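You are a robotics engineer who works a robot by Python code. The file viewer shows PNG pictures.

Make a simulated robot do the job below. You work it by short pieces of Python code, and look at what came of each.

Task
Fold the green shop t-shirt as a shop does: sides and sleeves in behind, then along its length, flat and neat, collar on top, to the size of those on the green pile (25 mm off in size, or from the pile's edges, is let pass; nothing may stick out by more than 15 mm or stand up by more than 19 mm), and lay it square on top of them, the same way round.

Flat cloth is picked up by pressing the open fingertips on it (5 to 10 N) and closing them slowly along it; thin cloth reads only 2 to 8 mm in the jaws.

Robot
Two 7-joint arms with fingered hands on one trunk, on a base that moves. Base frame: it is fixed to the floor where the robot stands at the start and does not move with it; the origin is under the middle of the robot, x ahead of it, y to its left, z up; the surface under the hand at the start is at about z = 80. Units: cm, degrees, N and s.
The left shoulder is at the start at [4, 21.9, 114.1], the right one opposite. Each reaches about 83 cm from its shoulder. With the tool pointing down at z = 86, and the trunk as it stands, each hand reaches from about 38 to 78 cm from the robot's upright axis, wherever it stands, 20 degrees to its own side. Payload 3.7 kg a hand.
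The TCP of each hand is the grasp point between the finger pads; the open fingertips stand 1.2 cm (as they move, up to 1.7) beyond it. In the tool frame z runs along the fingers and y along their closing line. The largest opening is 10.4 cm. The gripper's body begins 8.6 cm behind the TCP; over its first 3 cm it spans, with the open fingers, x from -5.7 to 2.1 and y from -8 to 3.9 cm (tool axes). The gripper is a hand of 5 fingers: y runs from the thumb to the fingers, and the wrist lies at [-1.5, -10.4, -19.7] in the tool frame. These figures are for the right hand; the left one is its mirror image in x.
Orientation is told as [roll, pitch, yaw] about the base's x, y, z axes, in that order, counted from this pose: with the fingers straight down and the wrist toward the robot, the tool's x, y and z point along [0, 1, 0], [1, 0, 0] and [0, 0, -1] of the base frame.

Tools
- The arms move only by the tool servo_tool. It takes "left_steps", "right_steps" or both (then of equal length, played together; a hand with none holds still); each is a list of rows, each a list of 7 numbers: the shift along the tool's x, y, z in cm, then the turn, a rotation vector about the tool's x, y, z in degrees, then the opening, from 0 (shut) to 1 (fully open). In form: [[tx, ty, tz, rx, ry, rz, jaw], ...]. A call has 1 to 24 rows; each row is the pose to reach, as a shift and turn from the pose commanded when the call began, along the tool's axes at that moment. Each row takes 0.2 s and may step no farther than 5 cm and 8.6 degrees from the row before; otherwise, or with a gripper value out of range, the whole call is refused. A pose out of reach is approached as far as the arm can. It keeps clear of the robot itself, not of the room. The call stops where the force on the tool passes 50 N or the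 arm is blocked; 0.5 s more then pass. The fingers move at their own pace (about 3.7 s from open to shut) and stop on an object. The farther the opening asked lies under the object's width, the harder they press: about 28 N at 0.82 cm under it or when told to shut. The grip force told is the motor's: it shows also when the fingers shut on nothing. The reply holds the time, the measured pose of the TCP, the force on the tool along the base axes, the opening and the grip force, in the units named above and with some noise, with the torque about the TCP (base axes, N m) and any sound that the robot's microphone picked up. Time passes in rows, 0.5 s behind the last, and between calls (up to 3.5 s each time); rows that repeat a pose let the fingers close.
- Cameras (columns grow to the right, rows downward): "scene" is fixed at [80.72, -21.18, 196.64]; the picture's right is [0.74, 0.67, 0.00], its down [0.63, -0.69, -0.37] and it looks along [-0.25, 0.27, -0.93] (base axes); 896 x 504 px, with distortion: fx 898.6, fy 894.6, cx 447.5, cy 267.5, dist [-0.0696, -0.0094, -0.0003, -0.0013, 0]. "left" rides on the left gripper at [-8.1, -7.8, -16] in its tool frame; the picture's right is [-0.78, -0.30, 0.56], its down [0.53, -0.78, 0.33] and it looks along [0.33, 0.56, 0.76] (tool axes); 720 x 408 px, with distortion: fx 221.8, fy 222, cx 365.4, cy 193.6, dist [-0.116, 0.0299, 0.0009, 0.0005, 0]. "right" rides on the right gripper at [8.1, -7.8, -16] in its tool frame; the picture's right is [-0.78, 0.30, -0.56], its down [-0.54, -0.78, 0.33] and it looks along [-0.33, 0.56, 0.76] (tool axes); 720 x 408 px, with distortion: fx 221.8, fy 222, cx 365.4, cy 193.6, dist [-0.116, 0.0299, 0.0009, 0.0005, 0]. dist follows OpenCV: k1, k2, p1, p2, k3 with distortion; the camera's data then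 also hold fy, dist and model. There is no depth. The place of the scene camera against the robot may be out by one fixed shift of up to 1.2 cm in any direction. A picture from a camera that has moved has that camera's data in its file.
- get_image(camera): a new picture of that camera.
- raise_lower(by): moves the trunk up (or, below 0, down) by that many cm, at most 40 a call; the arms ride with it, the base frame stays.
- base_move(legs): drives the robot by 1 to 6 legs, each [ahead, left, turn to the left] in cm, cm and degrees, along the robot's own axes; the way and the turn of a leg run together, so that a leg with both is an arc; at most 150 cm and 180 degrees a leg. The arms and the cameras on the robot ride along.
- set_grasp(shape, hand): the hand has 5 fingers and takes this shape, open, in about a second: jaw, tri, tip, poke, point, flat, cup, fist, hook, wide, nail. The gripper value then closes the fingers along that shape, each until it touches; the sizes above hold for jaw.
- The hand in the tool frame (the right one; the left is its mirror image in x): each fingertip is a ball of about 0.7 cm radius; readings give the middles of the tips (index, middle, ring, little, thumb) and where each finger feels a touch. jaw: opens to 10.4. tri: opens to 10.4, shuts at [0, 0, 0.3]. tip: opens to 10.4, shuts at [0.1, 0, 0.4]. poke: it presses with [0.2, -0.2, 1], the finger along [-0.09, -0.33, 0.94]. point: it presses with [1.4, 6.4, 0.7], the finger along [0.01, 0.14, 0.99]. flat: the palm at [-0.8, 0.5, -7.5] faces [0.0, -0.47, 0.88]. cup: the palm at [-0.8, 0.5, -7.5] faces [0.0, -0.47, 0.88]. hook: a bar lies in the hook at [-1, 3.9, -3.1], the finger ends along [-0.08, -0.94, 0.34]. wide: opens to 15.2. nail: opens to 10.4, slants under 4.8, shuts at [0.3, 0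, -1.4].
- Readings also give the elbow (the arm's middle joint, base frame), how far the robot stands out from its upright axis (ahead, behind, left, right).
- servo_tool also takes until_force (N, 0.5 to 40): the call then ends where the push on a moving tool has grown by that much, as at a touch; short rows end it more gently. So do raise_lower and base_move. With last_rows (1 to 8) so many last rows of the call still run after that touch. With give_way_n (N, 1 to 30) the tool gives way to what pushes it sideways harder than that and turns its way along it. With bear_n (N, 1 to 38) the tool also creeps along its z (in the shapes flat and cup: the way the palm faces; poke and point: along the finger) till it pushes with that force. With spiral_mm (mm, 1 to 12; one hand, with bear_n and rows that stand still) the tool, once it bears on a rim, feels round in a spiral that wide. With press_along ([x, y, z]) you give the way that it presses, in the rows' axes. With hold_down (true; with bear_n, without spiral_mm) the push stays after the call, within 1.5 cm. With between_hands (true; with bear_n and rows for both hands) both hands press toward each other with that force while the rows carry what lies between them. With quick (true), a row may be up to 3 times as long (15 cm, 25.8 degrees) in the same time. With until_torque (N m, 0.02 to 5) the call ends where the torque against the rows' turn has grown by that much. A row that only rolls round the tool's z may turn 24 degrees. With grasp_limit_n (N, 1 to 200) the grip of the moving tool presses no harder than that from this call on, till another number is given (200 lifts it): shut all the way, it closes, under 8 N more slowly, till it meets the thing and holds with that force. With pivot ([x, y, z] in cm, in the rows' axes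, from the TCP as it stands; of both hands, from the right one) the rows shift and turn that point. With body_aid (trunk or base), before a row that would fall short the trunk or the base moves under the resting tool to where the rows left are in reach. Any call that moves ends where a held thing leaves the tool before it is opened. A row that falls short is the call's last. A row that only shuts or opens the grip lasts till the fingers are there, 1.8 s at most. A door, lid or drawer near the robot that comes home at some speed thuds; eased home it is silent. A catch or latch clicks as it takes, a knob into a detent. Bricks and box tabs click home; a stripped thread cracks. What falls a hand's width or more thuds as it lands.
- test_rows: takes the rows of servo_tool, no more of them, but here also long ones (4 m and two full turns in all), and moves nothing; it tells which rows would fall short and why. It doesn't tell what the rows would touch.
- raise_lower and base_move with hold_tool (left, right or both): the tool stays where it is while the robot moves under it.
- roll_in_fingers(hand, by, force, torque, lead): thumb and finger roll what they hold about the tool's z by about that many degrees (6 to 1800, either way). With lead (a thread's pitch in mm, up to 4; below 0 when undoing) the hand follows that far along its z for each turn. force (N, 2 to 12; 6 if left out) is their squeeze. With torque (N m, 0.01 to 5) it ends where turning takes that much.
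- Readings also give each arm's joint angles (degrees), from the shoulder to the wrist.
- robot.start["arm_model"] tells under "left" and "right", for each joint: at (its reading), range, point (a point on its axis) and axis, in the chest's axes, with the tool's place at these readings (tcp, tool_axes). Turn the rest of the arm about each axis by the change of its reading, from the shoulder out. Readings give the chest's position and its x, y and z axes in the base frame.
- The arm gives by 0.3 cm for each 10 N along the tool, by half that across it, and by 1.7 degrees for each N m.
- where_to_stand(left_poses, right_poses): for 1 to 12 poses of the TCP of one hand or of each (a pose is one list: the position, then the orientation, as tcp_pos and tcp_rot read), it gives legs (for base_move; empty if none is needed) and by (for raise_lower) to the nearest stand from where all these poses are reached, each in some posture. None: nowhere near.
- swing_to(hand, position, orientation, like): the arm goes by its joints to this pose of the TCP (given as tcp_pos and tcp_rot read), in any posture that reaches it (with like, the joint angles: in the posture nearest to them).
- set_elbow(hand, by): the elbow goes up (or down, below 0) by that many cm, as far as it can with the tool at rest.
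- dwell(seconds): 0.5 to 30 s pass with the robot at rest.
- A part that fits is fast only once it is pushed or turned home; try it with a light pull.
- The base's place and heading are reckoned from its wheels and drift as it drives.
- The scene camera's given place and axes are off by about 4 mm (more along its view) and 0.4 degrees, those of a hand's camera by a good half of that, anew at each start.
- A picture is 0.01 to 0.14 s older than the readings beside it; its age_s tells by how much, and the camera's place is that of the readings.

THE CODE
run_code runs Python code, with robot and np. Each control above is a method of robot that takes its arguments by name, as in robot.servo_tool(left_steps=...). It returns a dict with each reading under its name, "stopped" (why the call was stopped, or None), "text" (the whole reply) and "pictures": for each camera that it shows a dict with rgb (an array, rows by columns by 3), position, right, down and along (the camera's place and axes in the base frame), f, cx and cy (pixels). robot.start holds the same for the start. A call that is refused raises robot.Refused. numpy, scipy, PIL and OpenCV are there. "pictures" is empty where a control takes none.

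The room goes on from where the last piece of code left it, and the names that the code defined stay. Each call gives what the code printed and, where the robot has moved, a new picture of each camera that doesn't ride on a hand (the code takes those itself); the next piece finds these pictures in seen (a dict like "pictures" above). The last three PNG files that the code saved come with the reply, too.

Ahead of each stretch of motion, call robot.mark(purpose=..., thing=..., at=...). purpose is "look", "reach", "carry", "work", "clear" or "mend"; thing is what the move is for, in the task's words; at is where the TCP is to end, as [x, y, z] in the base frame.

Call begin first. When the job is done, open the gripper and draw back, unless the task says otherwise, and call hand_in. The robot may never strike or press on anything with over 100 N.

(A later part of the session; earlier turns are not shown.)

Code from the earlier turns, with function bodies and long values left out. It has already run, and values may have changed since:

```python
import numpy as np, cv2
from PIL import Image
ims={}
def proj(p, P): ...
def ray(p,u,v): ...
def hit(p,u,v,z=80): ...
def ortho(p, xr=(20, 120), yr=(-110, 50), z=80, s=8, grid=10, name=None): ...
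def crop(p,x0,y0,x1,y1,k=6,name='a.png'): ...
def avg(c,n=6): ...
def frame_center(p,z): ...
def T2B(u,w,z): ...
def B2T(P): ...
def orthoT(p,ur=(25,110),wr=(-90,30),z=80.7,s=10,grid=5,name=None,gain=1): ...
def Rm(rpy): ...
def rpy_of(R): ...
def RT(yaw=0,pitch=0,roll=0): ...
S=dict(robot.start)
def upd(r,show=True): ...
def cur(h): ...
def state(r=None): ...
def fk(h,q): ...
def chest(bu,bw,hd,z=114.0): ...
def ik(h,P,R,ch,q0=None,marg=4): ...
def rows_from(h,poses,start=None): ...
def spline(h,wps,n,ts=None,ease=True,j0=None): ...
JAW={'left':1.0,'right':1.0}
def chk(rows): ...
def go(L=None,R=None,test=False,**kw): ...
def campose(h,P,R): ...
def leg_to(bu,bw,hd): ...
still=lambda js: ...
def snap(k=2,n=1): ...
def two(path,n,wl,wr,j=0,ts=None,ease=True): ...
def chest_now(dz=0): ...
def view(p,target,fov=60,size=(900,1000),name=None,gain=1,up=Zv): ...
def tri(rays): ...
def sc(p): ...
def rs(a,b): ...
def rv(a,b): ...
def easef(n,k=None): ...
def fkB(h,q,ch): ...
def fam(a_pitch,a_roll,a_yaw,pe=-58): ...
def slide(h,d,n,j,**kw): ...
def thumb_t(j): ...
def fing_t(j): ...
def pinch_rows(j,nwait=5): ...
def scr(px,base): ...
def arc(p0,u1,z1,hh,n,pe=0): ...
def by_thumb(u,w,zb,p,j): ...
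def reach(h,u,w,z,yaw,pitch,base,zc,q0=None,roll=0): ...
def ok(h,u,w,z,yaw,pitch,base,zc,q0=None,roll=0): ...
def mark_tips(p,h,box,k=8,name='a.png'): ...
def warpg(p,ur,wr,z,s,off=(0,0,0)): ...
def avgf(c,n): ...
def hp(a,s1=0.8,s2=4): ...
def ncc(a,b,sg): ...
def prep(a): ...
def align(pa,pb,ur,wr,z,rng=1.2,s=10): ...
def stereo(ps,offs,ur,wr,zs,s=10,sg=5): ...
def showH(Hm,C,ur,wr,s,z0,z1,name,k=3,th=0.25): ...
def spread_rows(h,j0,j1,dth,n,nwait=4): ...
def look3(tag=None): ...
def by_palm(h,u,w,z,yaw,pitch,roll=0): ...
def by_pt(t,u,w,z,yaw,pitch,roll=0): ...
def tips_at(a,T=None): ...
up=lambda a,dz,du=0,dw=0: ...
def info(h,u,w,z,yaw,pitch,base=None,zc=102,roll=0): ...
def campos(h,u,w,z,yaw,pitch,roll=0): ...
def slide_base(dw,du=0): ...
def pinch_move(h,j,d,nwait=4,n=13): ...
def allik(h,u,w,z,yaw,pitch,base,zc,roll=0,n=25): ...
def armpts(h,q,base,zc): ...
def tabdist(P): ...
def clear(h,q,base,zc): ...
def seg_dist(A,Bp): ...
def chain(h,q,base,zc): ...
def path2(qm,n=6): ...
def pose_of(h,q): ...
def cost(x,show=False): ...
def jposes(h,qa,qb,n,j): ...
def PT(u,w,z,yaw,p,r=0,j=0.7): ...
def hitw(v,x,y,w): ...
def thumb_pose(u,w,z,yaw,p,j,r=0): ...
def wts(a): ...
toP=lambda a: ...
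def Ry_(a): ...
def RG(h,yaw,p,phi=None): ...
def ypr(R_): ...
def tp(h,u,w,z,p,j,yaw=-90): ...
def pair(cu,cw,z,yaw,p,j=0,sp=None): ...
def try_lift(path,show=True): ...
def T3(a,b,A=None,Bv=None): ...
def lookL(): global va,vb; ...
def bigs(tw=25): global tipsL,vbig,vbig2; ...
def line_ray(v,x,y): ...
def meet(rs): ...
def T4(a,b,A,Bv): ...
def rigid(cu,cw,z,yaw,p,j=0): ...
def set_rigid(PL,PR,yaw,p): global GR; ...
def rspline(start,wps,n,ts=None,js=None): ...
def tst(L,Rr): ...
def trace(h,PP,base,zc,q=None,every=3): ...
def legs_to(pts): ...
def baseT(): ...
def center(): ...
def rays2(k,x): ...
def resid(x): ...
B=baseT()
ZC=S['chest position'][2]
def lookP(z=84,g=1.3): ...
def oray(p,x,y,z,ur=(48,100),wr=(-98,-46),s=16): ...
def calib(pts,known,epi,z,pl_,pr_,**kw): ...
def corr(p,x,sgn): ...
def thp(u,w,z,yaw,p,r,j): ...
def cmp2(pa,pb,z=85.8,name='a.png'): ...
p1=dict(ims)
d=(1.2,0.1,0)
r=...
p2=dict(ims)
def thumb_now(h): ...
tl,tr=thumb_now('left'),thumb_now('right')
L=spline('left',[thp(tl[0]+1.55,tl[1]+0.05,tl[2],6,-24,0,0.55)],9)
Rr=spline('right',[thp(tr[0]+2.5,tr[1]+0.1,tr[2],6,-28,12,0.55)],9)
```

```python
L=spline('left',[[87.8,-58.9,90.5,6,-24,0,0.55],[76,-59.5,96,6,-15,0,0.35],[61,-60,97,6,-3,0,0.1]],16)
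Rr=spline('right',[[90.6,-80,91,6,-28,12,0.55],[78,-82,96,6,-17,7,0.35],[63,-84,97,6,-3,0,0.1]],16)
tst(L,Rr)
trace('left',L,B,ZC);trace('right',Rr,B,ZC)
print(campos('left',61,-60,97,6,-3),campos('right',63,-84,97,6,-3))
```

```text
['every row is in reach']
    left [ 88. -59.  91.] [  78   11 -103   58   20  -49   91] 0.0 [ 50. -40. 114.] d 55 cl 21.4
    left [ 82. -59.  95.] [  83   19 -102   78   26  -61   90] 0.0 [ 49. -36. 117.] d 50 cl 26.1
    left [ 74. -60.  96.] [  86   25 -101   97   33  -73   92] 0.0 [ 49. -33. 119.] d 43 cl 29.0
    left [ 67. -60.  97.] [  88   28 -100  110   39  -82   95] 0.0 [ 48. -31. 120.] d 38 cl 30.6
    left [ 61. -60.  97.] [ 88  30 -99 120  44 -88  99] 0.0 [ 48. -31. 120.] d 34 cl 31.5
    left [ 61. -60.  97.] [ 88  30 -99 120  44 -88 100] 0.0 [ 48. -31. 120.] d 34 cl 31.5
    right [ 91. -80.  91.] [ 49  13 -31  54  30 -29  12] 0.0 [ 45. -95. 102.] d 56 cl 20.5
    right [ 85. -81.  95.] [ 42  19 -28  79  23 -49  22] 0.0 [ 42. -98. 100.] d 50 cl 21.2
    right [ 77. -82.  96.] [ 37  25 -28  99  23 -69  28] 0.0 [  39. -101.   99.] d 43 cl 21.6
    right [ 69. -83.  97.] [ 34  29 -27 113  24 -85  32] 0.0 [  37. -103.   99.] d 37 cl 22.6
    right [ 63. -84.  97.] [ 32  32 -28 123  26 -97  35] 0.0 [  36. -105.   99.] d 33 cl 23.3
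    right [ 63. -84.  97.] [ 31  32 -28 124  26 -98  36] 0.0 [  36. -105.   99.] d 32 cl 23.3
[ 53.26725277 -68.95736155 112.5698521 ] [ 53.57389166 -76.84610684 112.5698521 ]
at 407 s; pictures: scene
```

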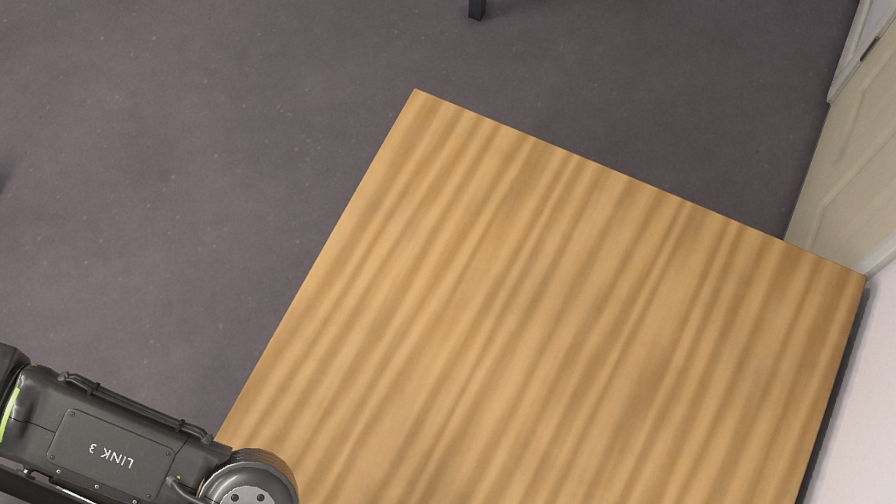

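```python
L=spline('left',[[87.8,-58.9,90.5,6,-24,0,0.55],[76,-58.5,95.5,6,-16,0,0.35],[61,-57.5,96,6,-5,0,0.1]],16)
Rr=spline('right',[[90.6,-80,91,6,-28,12,0.55],[78,-83,95.5,6,-18,7,0.35],[63.5,-86,96,6,-5,0,0.1]],16)
if tst(L,Rr):
    robot.mark(purpose='reach',thing='fold of the green t-shirt on the pile',at=[float(x) for x in L[-1][0]])
    go(L,Rr)
    lookP(85)
```

```text
['every row is in reach']
steps [(np.float64(2.95), np.float64(1.99)), (np.float64(3.01), np.float64(2.64))]
t 410.4 stopped None base [33.99, -60.13, 17.6] T [ 15.4 -67.3] chest z 121.34
  left T [ 61.05 -57.43  95.82] r/p/y [ 0.  -5.3  6. ] F [0.4, -0.2, -0.2] w 1.25 gf 0.0 q [87, 35, -101, 124, 38, -87, 100]
  right T [ 63.49 -86.02  95.8 ] r/p/y [ 0.3 -5.1  6.1] F [0.1, 0.0, 0.2] w 1.12 gf 0.1 q [28, 34, -25, 124, 26, -92, 34]
at 410 s; pictures: scene, a.png, left.png, right.png
```

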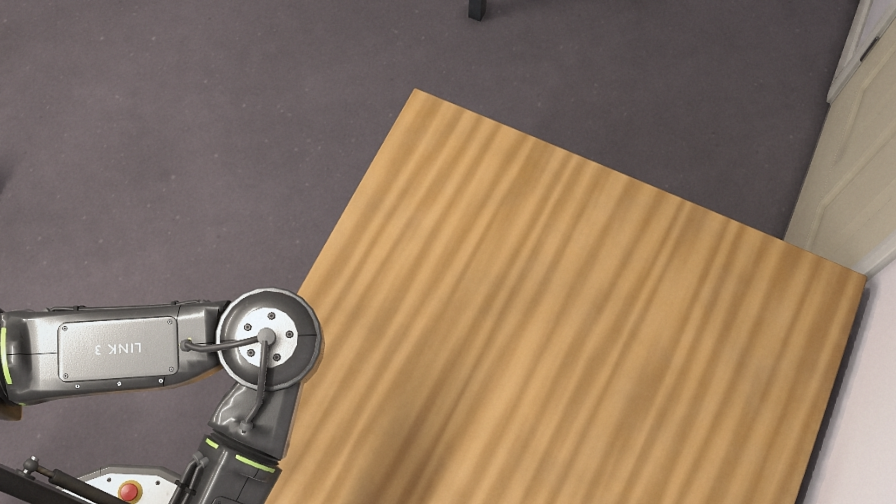

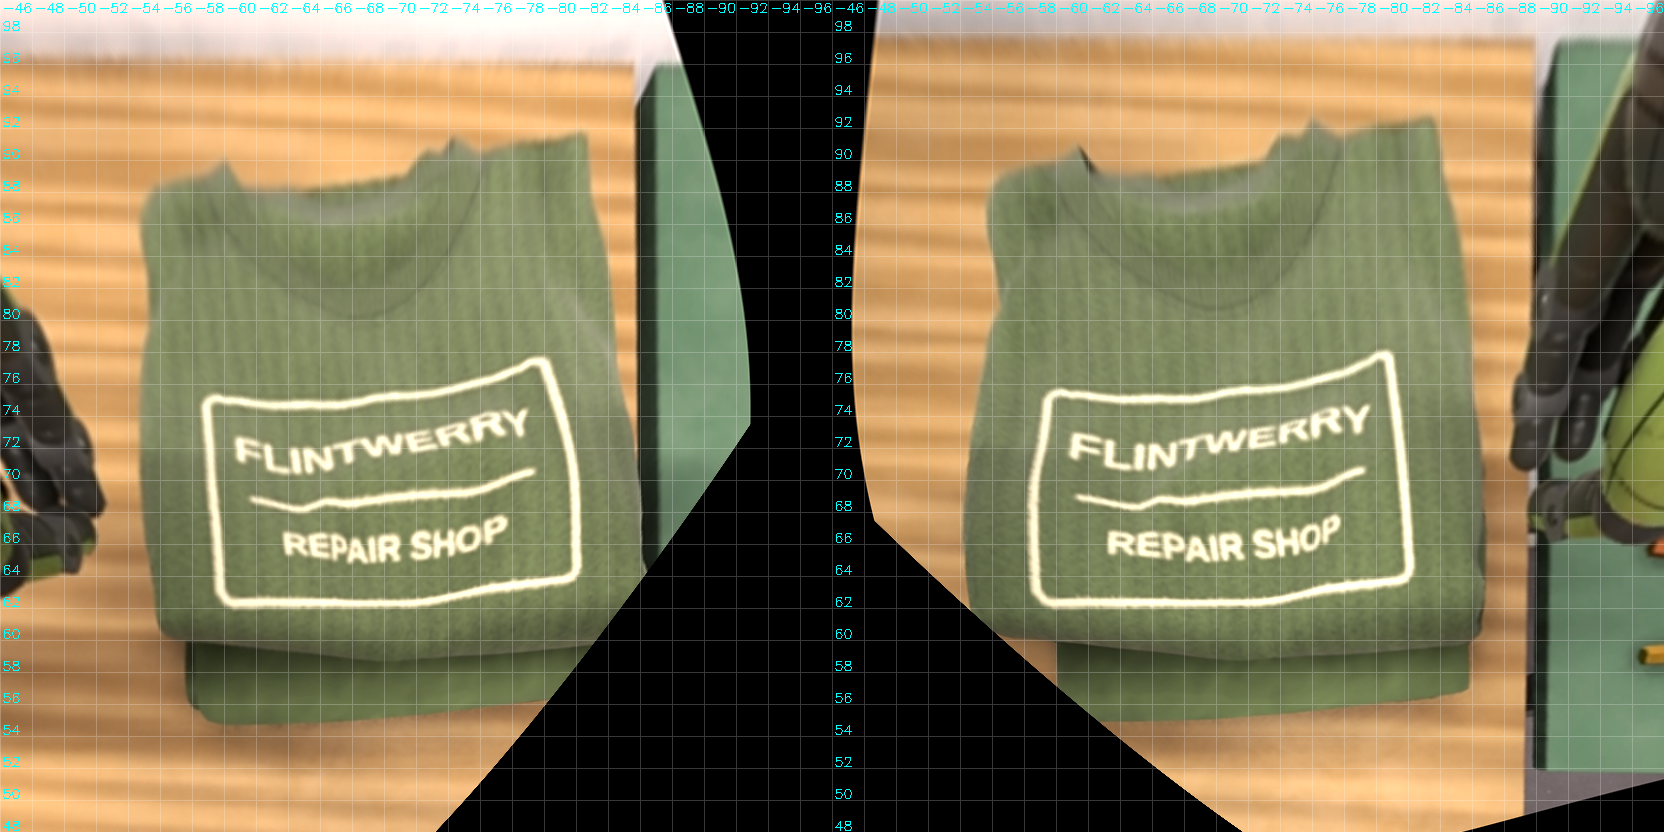

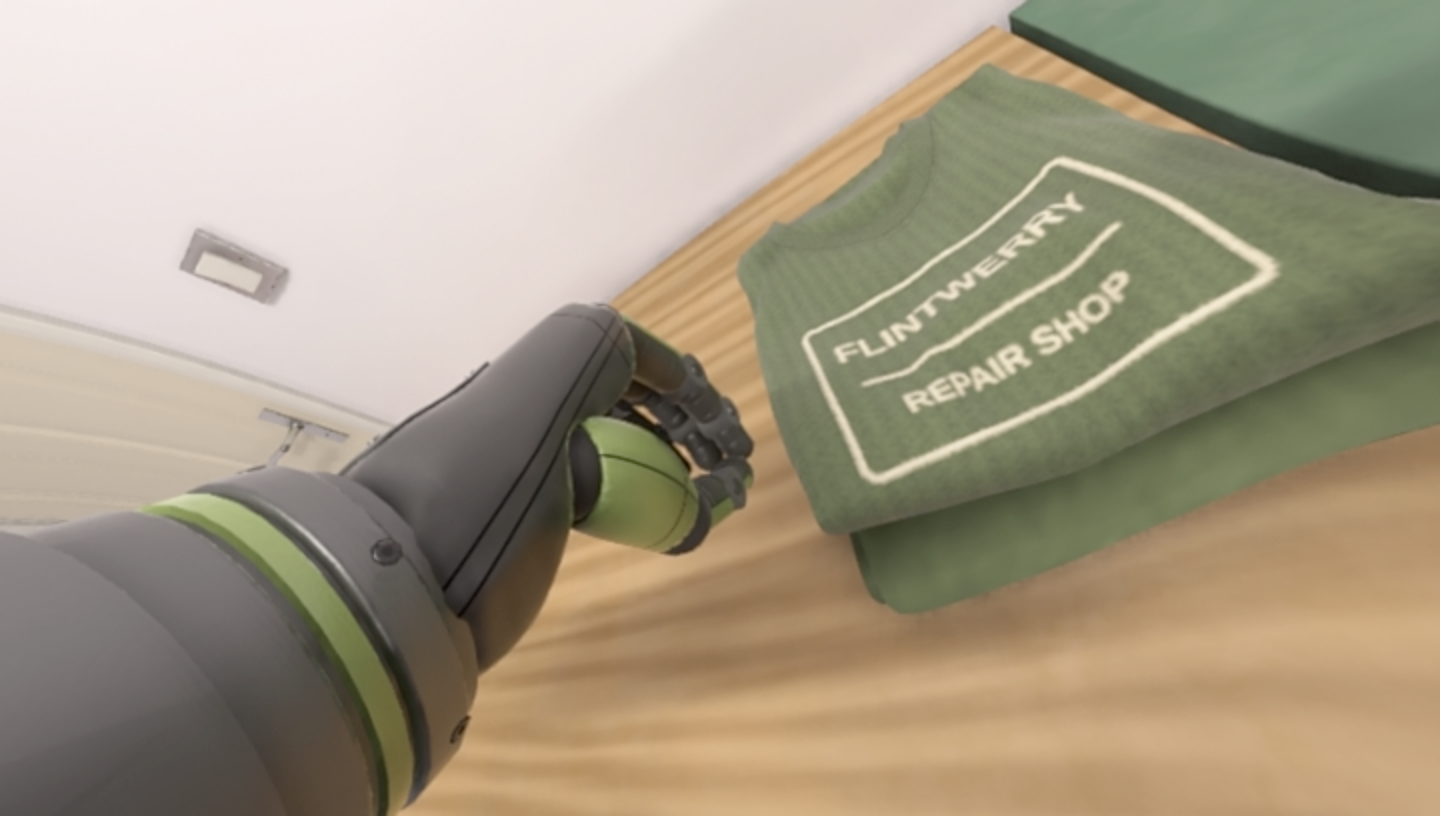

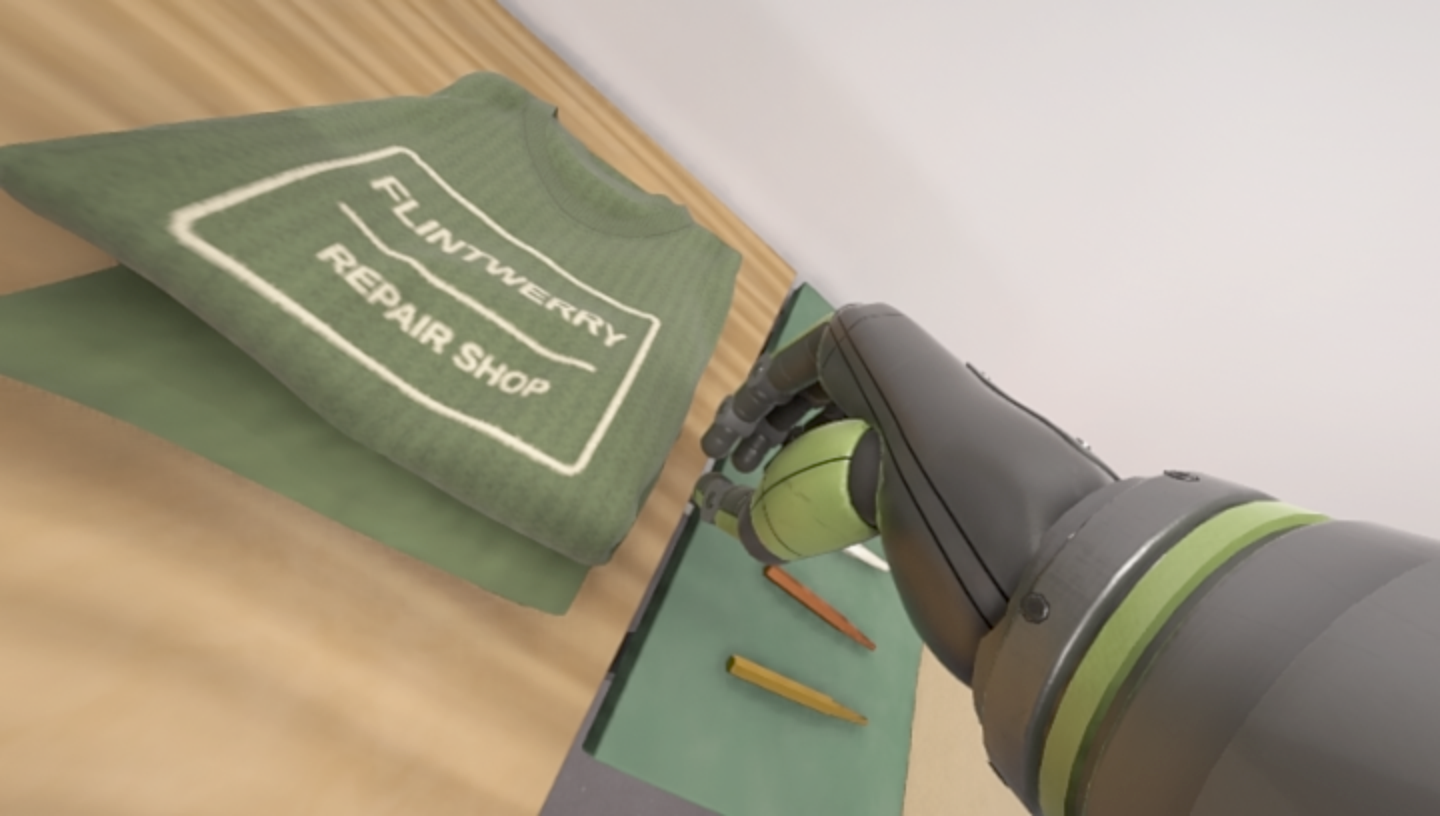

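```python
pl,pr=ims['left'],ims['right']
pts={'tc':((634,63),(1536,38)),'TL':((207,399),(1051,394)),'TR':((541,361),(1385,355)),'BL':((224,602),(1043,602)),'BR':((577,570),(1409,577)),'mat':((657,65),(1557,42)),'shR':((586,132),(1434,116)),'cL':((226,159),(1079,146)),'cR':((453,137),(1312,118))}
x=calib(pts,{'tc':80.4},['TL','TR','BL','BR','shR','cL','cR','mat'],85,pl,pr)
cl,cr=corr(pl,x,-1),corr(pr,x,1)
ur,wr=(52,94),(-90,-52)
zs=np.arange(80,93,0.15)
Hm,C=stereo([cl,cr],[(0,0,0)]*2,ur,wr,zs,sg=9)
showH(Hm,C,ur,wr,10,82,91,'h.png',k=2,th=0.2)
a=orthoT(cr,(48,100),(-98,-46),z=83.3,s=16,grid=2,gain=1.3);b=orthoT(cl,(48,100),(-98,-46),z=83.3,s=16,grid=2,gain=1.3)
Image.fromarray(np.hstack([b,a])).save('a.png')
```

```text
[ 0.42  0.47  0.64  0.23  0.23 -0.21]
   tc [104.7 -90.7  80.4] 0.02
   TL [ 74.6 -59.7  85.7] 0.01
   TR [ 76.  -79.8  86.7] 0.03
   BL [ 61.2 -61.2  88.1] 0.01
   BR [ 63.1 -81.3  87.5] 0.06
   mat [103.6 -92.   80.8] 0.01
   shR [ 89.  -82.4  87.2] 0.0
   cL [ 90.3 -60.9  85.2] 0.02
   cR [ 91.8 -75.3  85.2] 0.05
at 410 s; pictures: h.png, a.png
```

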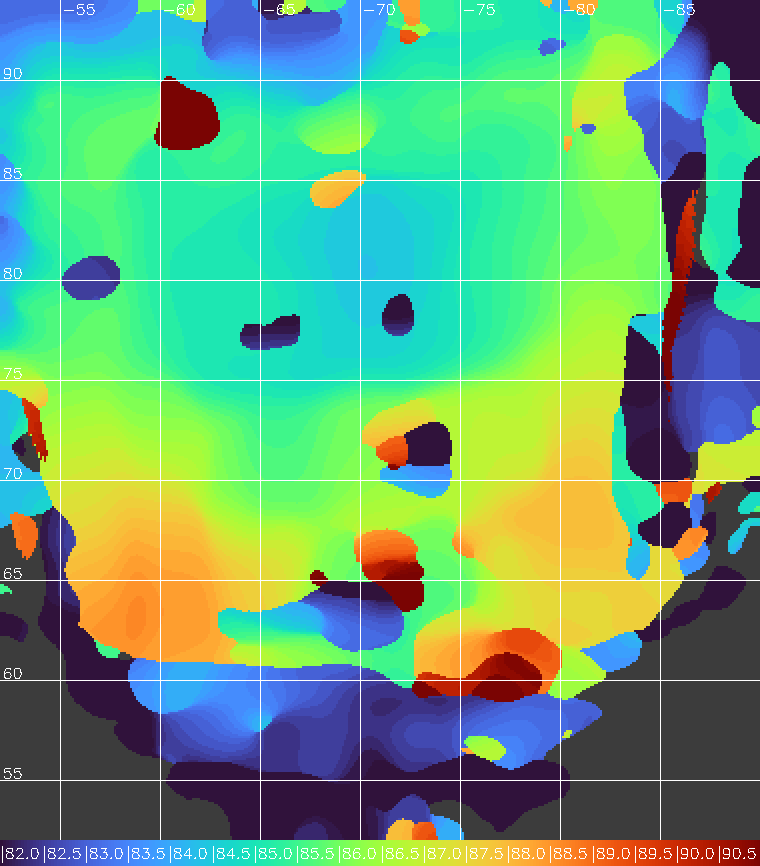

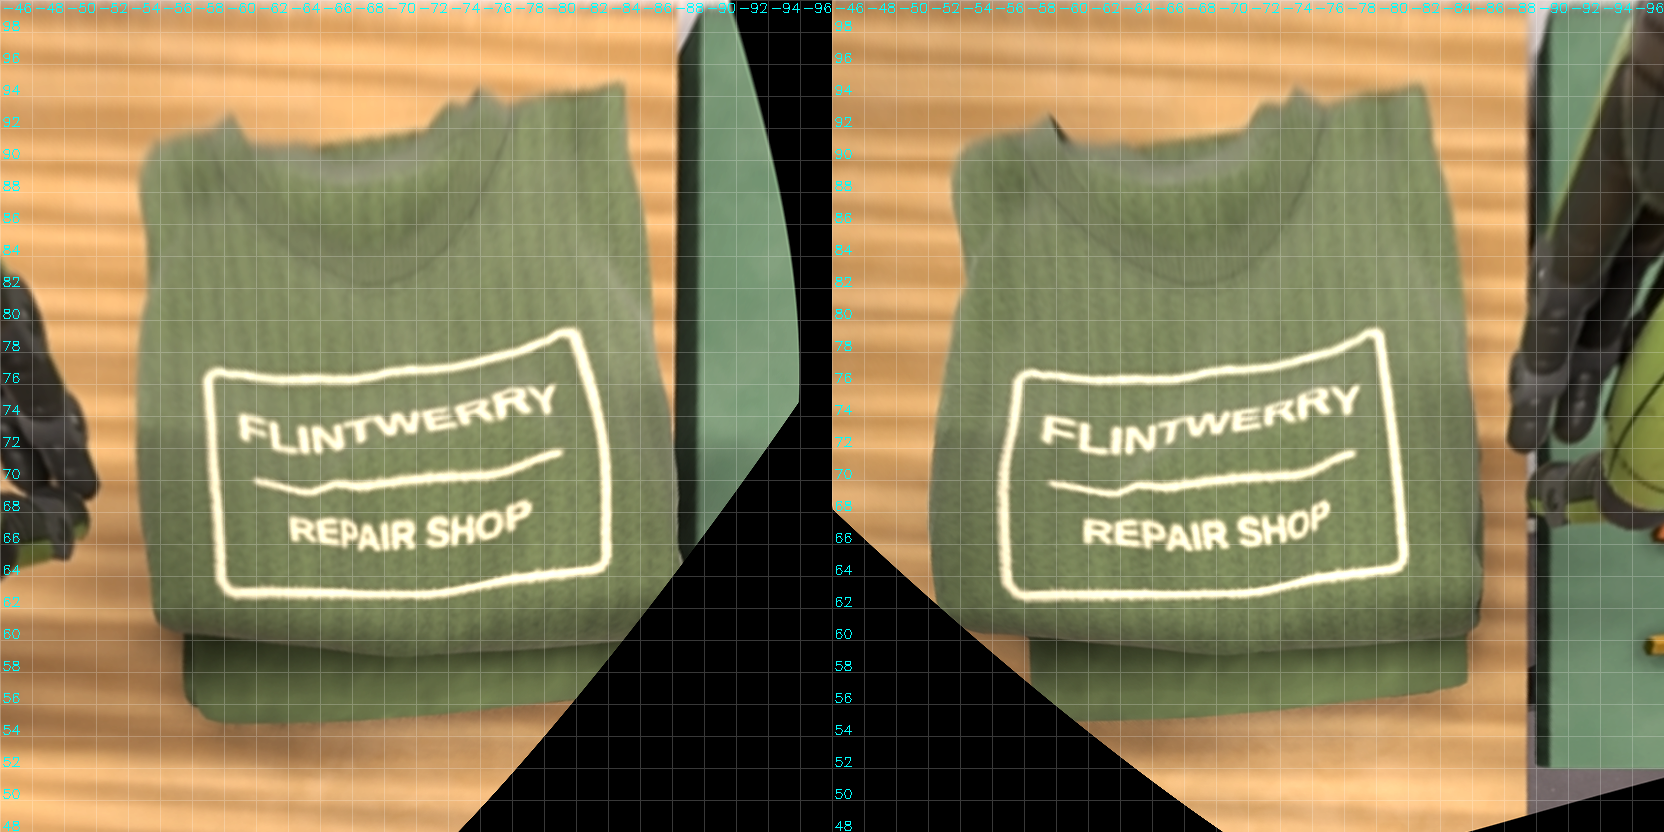

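```python
L=spline('left',[[61.5,-60.0,91,6,-1,-6,0.1],[61.0,-60.3,86.8,6,0,-6,0.1]],11)
Rr=spline('right',[[62.4,-82.2,91,6,-1,6,0.1],[62.0,-81.9,86.9,6,0,6,0.1]],11)
print(campos('left',61,-60.3,86.8,6,0,-6),campos('right',62,-81.9,86.8,6,0,6))
if tst(L,Rr):
    robot.mark(purpose='work',thing='crease the fold of the green t-shirt',at=[float(x) for x in T2B(61,-60.3,85.8)])
    go(L,Rr)
    r=robot.servo_tool(left_steps=still([0.1]*7),right_steps=still([0.1]*7),bear_n=16);upd(r)
    print([l for l in r['text'].split('\n') if 'touch' in l or 'bear' in l or 'press' in l])
    lookP(85)
```

```text
[ 53.90995237 -67.46352627 103.55903088] [ 53.57550606 -76.36711776 103.55903088]
['every row is in reach']
steps [(np.float64(1.25), np.float64(1.89)), (np.float64(1.37), np.float64(1.72))]
t 413.1 stopped None base [33.99, -60.13, 17.6] T [ 15.4 -67.3] chest z 121.33
  left T [ 60.96 -60.31  86.85] r/p/y [-5.9 -0.1  6. ] F [0.2, -0.1, 1.8] w 1.09 gf 0.0 q [76, 32, -103, 114, 31, -75, 103]
  right T [ 62.   -81.93  86.95] r/p/y [ 5.7 -0.4  5.8] F [0.2, 0.1, 2.2] w 1.01 gf 0.1 q [19, 30, -29, 117, 21, -82, 36]
t 415.0 stopped None base [33.99, -60.13, 17.6] T [ 15.4 -67.3] chest z 121.35
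  left T [ 61.1  -60.44  85.86] r/p/y [-6.  -0.6  6.1] F [-0.5, 1.7, 14.3] w 1.33 gf 7.8 q [74, 32, -104, 113, 29, -75, 103]
  right T [ 62.15 -81.74  86.01] r/p/y [ 5.6 -1.2  5.7] F [1.1, -1.0, 15.8] w 1.04 gf 0.1 q [18, 29, -30, 116, 20, -79, 36]
[]
at 416 s; pictures: scene, a.png, left.png, right.png
```

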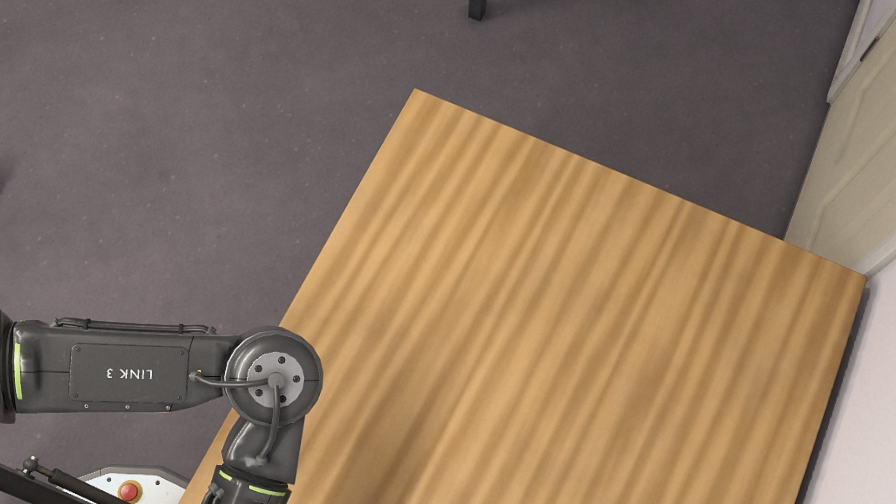

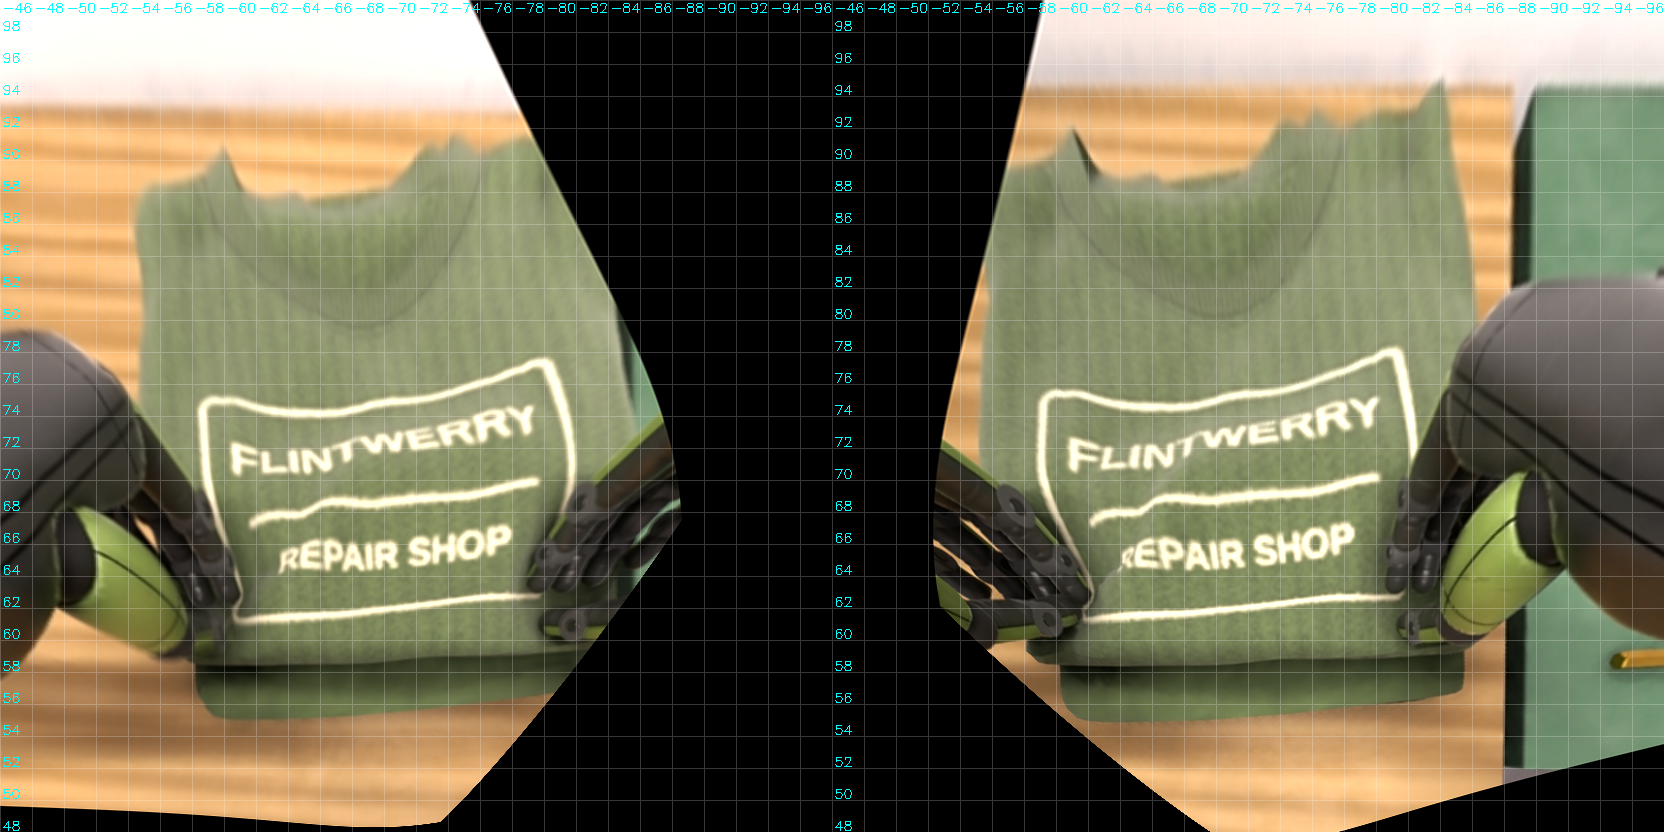

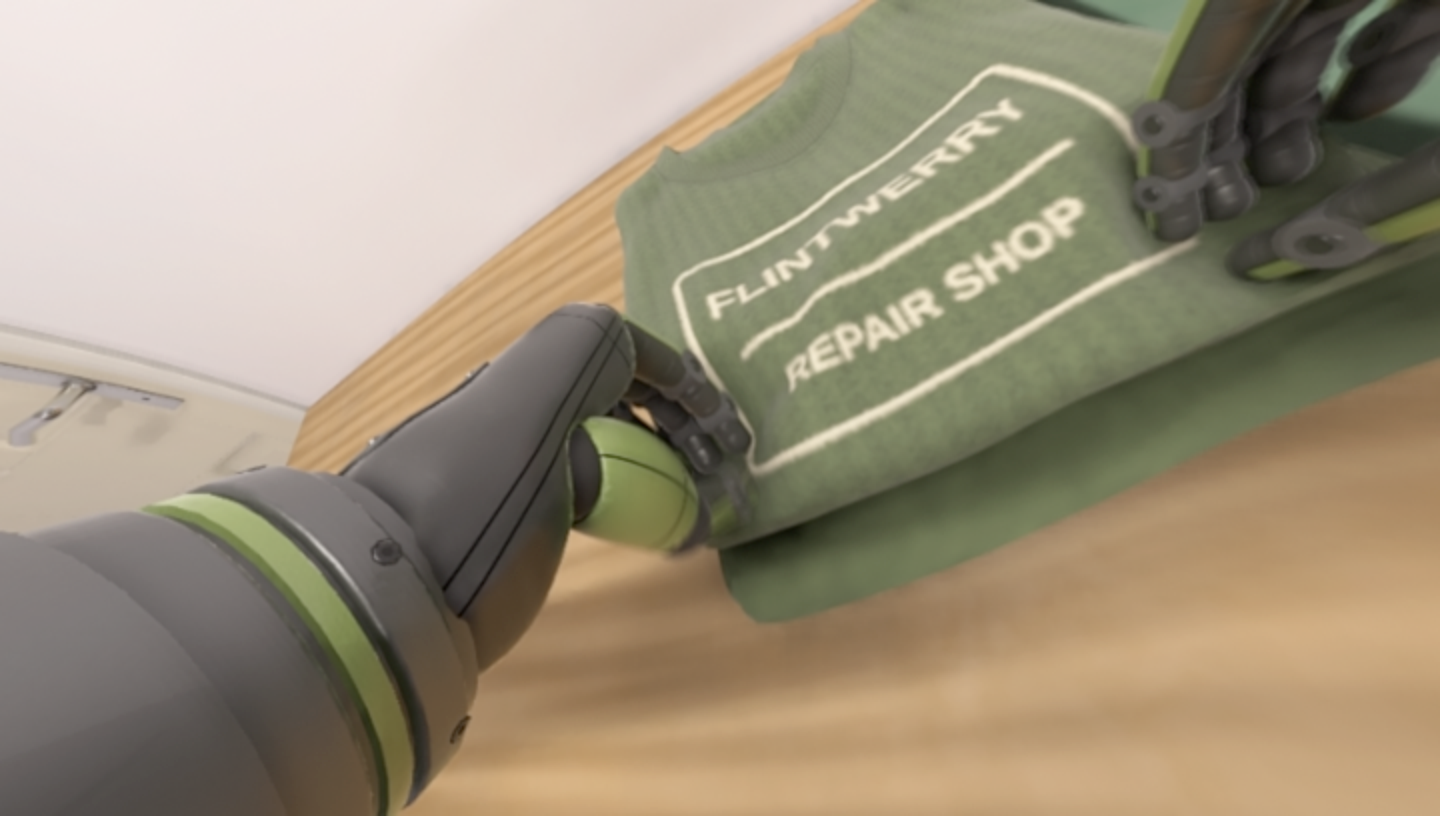

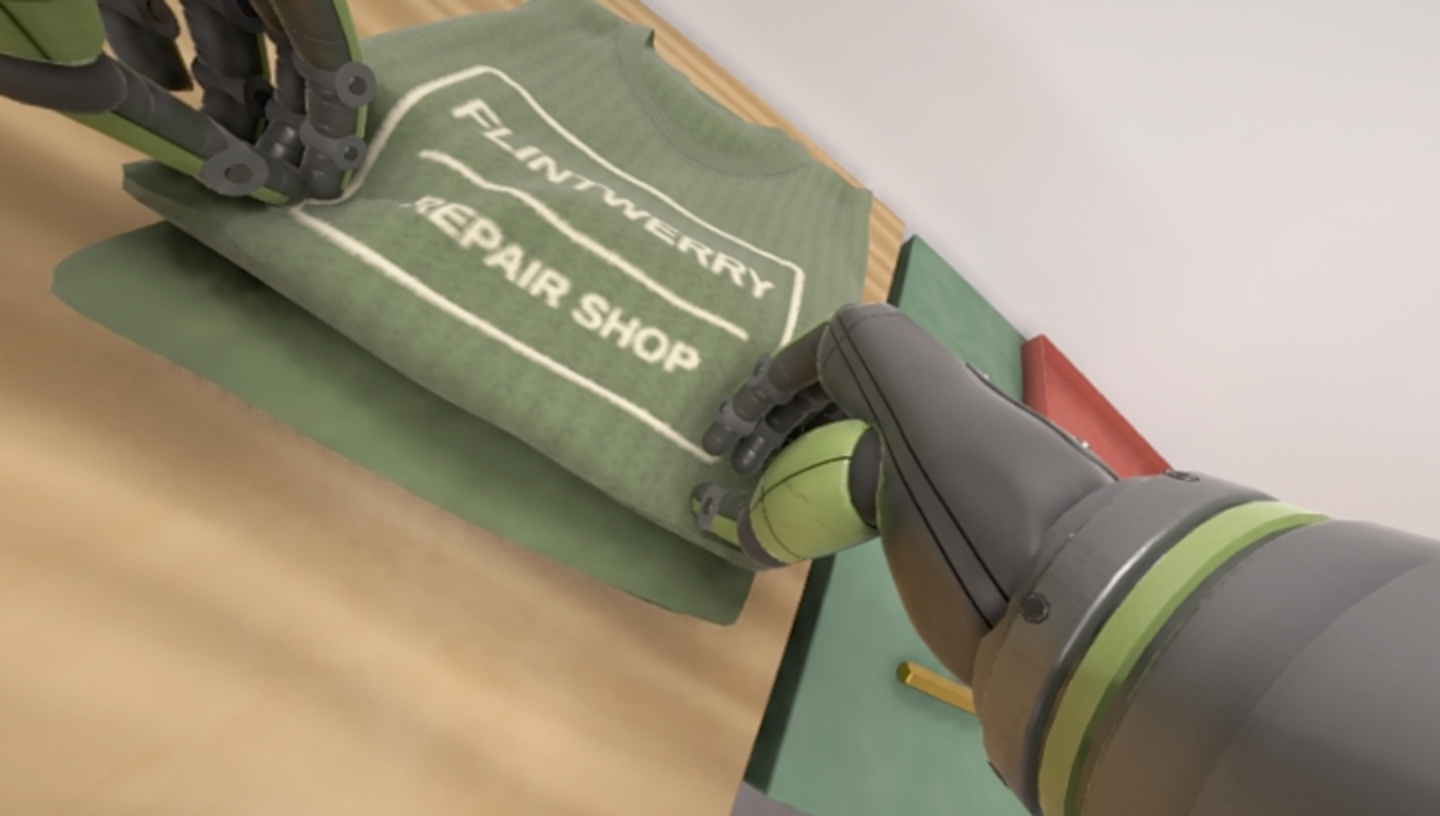

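```python
P1=dict(left=ims['left'],right=ims['right'])
L=spline('left',[[61.0,-60.4,88.5,6,0,-6,0.14],[60.0,-61.5,92,6,0,-8,0.14]],6)
Rr=spline('right',[[62.0,-81.8,88.5,6,0,6,0.14],[61.0,-81.5,92,6,0,8,0.14]],6)
if tst(L,Rr):
    go(L,Rr)
    lookP(85)
```

```text
['every row is in reach']
steps [(np.float64(1.52), np.float64(0.92)), (np.float64(1.46), np.float64(0.81))]
t 417.3 stopped None base [33.99, -60.13, 17.6] T [ 15.4 -67.3] chest z 121.31
  left T [ 59.94 -61.54  91.26] r/p/y [-8.   0.6  5.8] F [0.1, -0.3, -0.5] w 1.43 gf 0.1 q [79, 33, -100, 120, 36, -79, 103]
  right T [ 60.96 -81.49  91.17] r/p/y [8.1 1.1 6. ] F [0.2, -0.2, 0.1] w 1.25 gf 0.0 q [23, 29, -27, 122, 27, -90, 37]
at 417 s; pictures: scene, a.png, left.png, right.png
```

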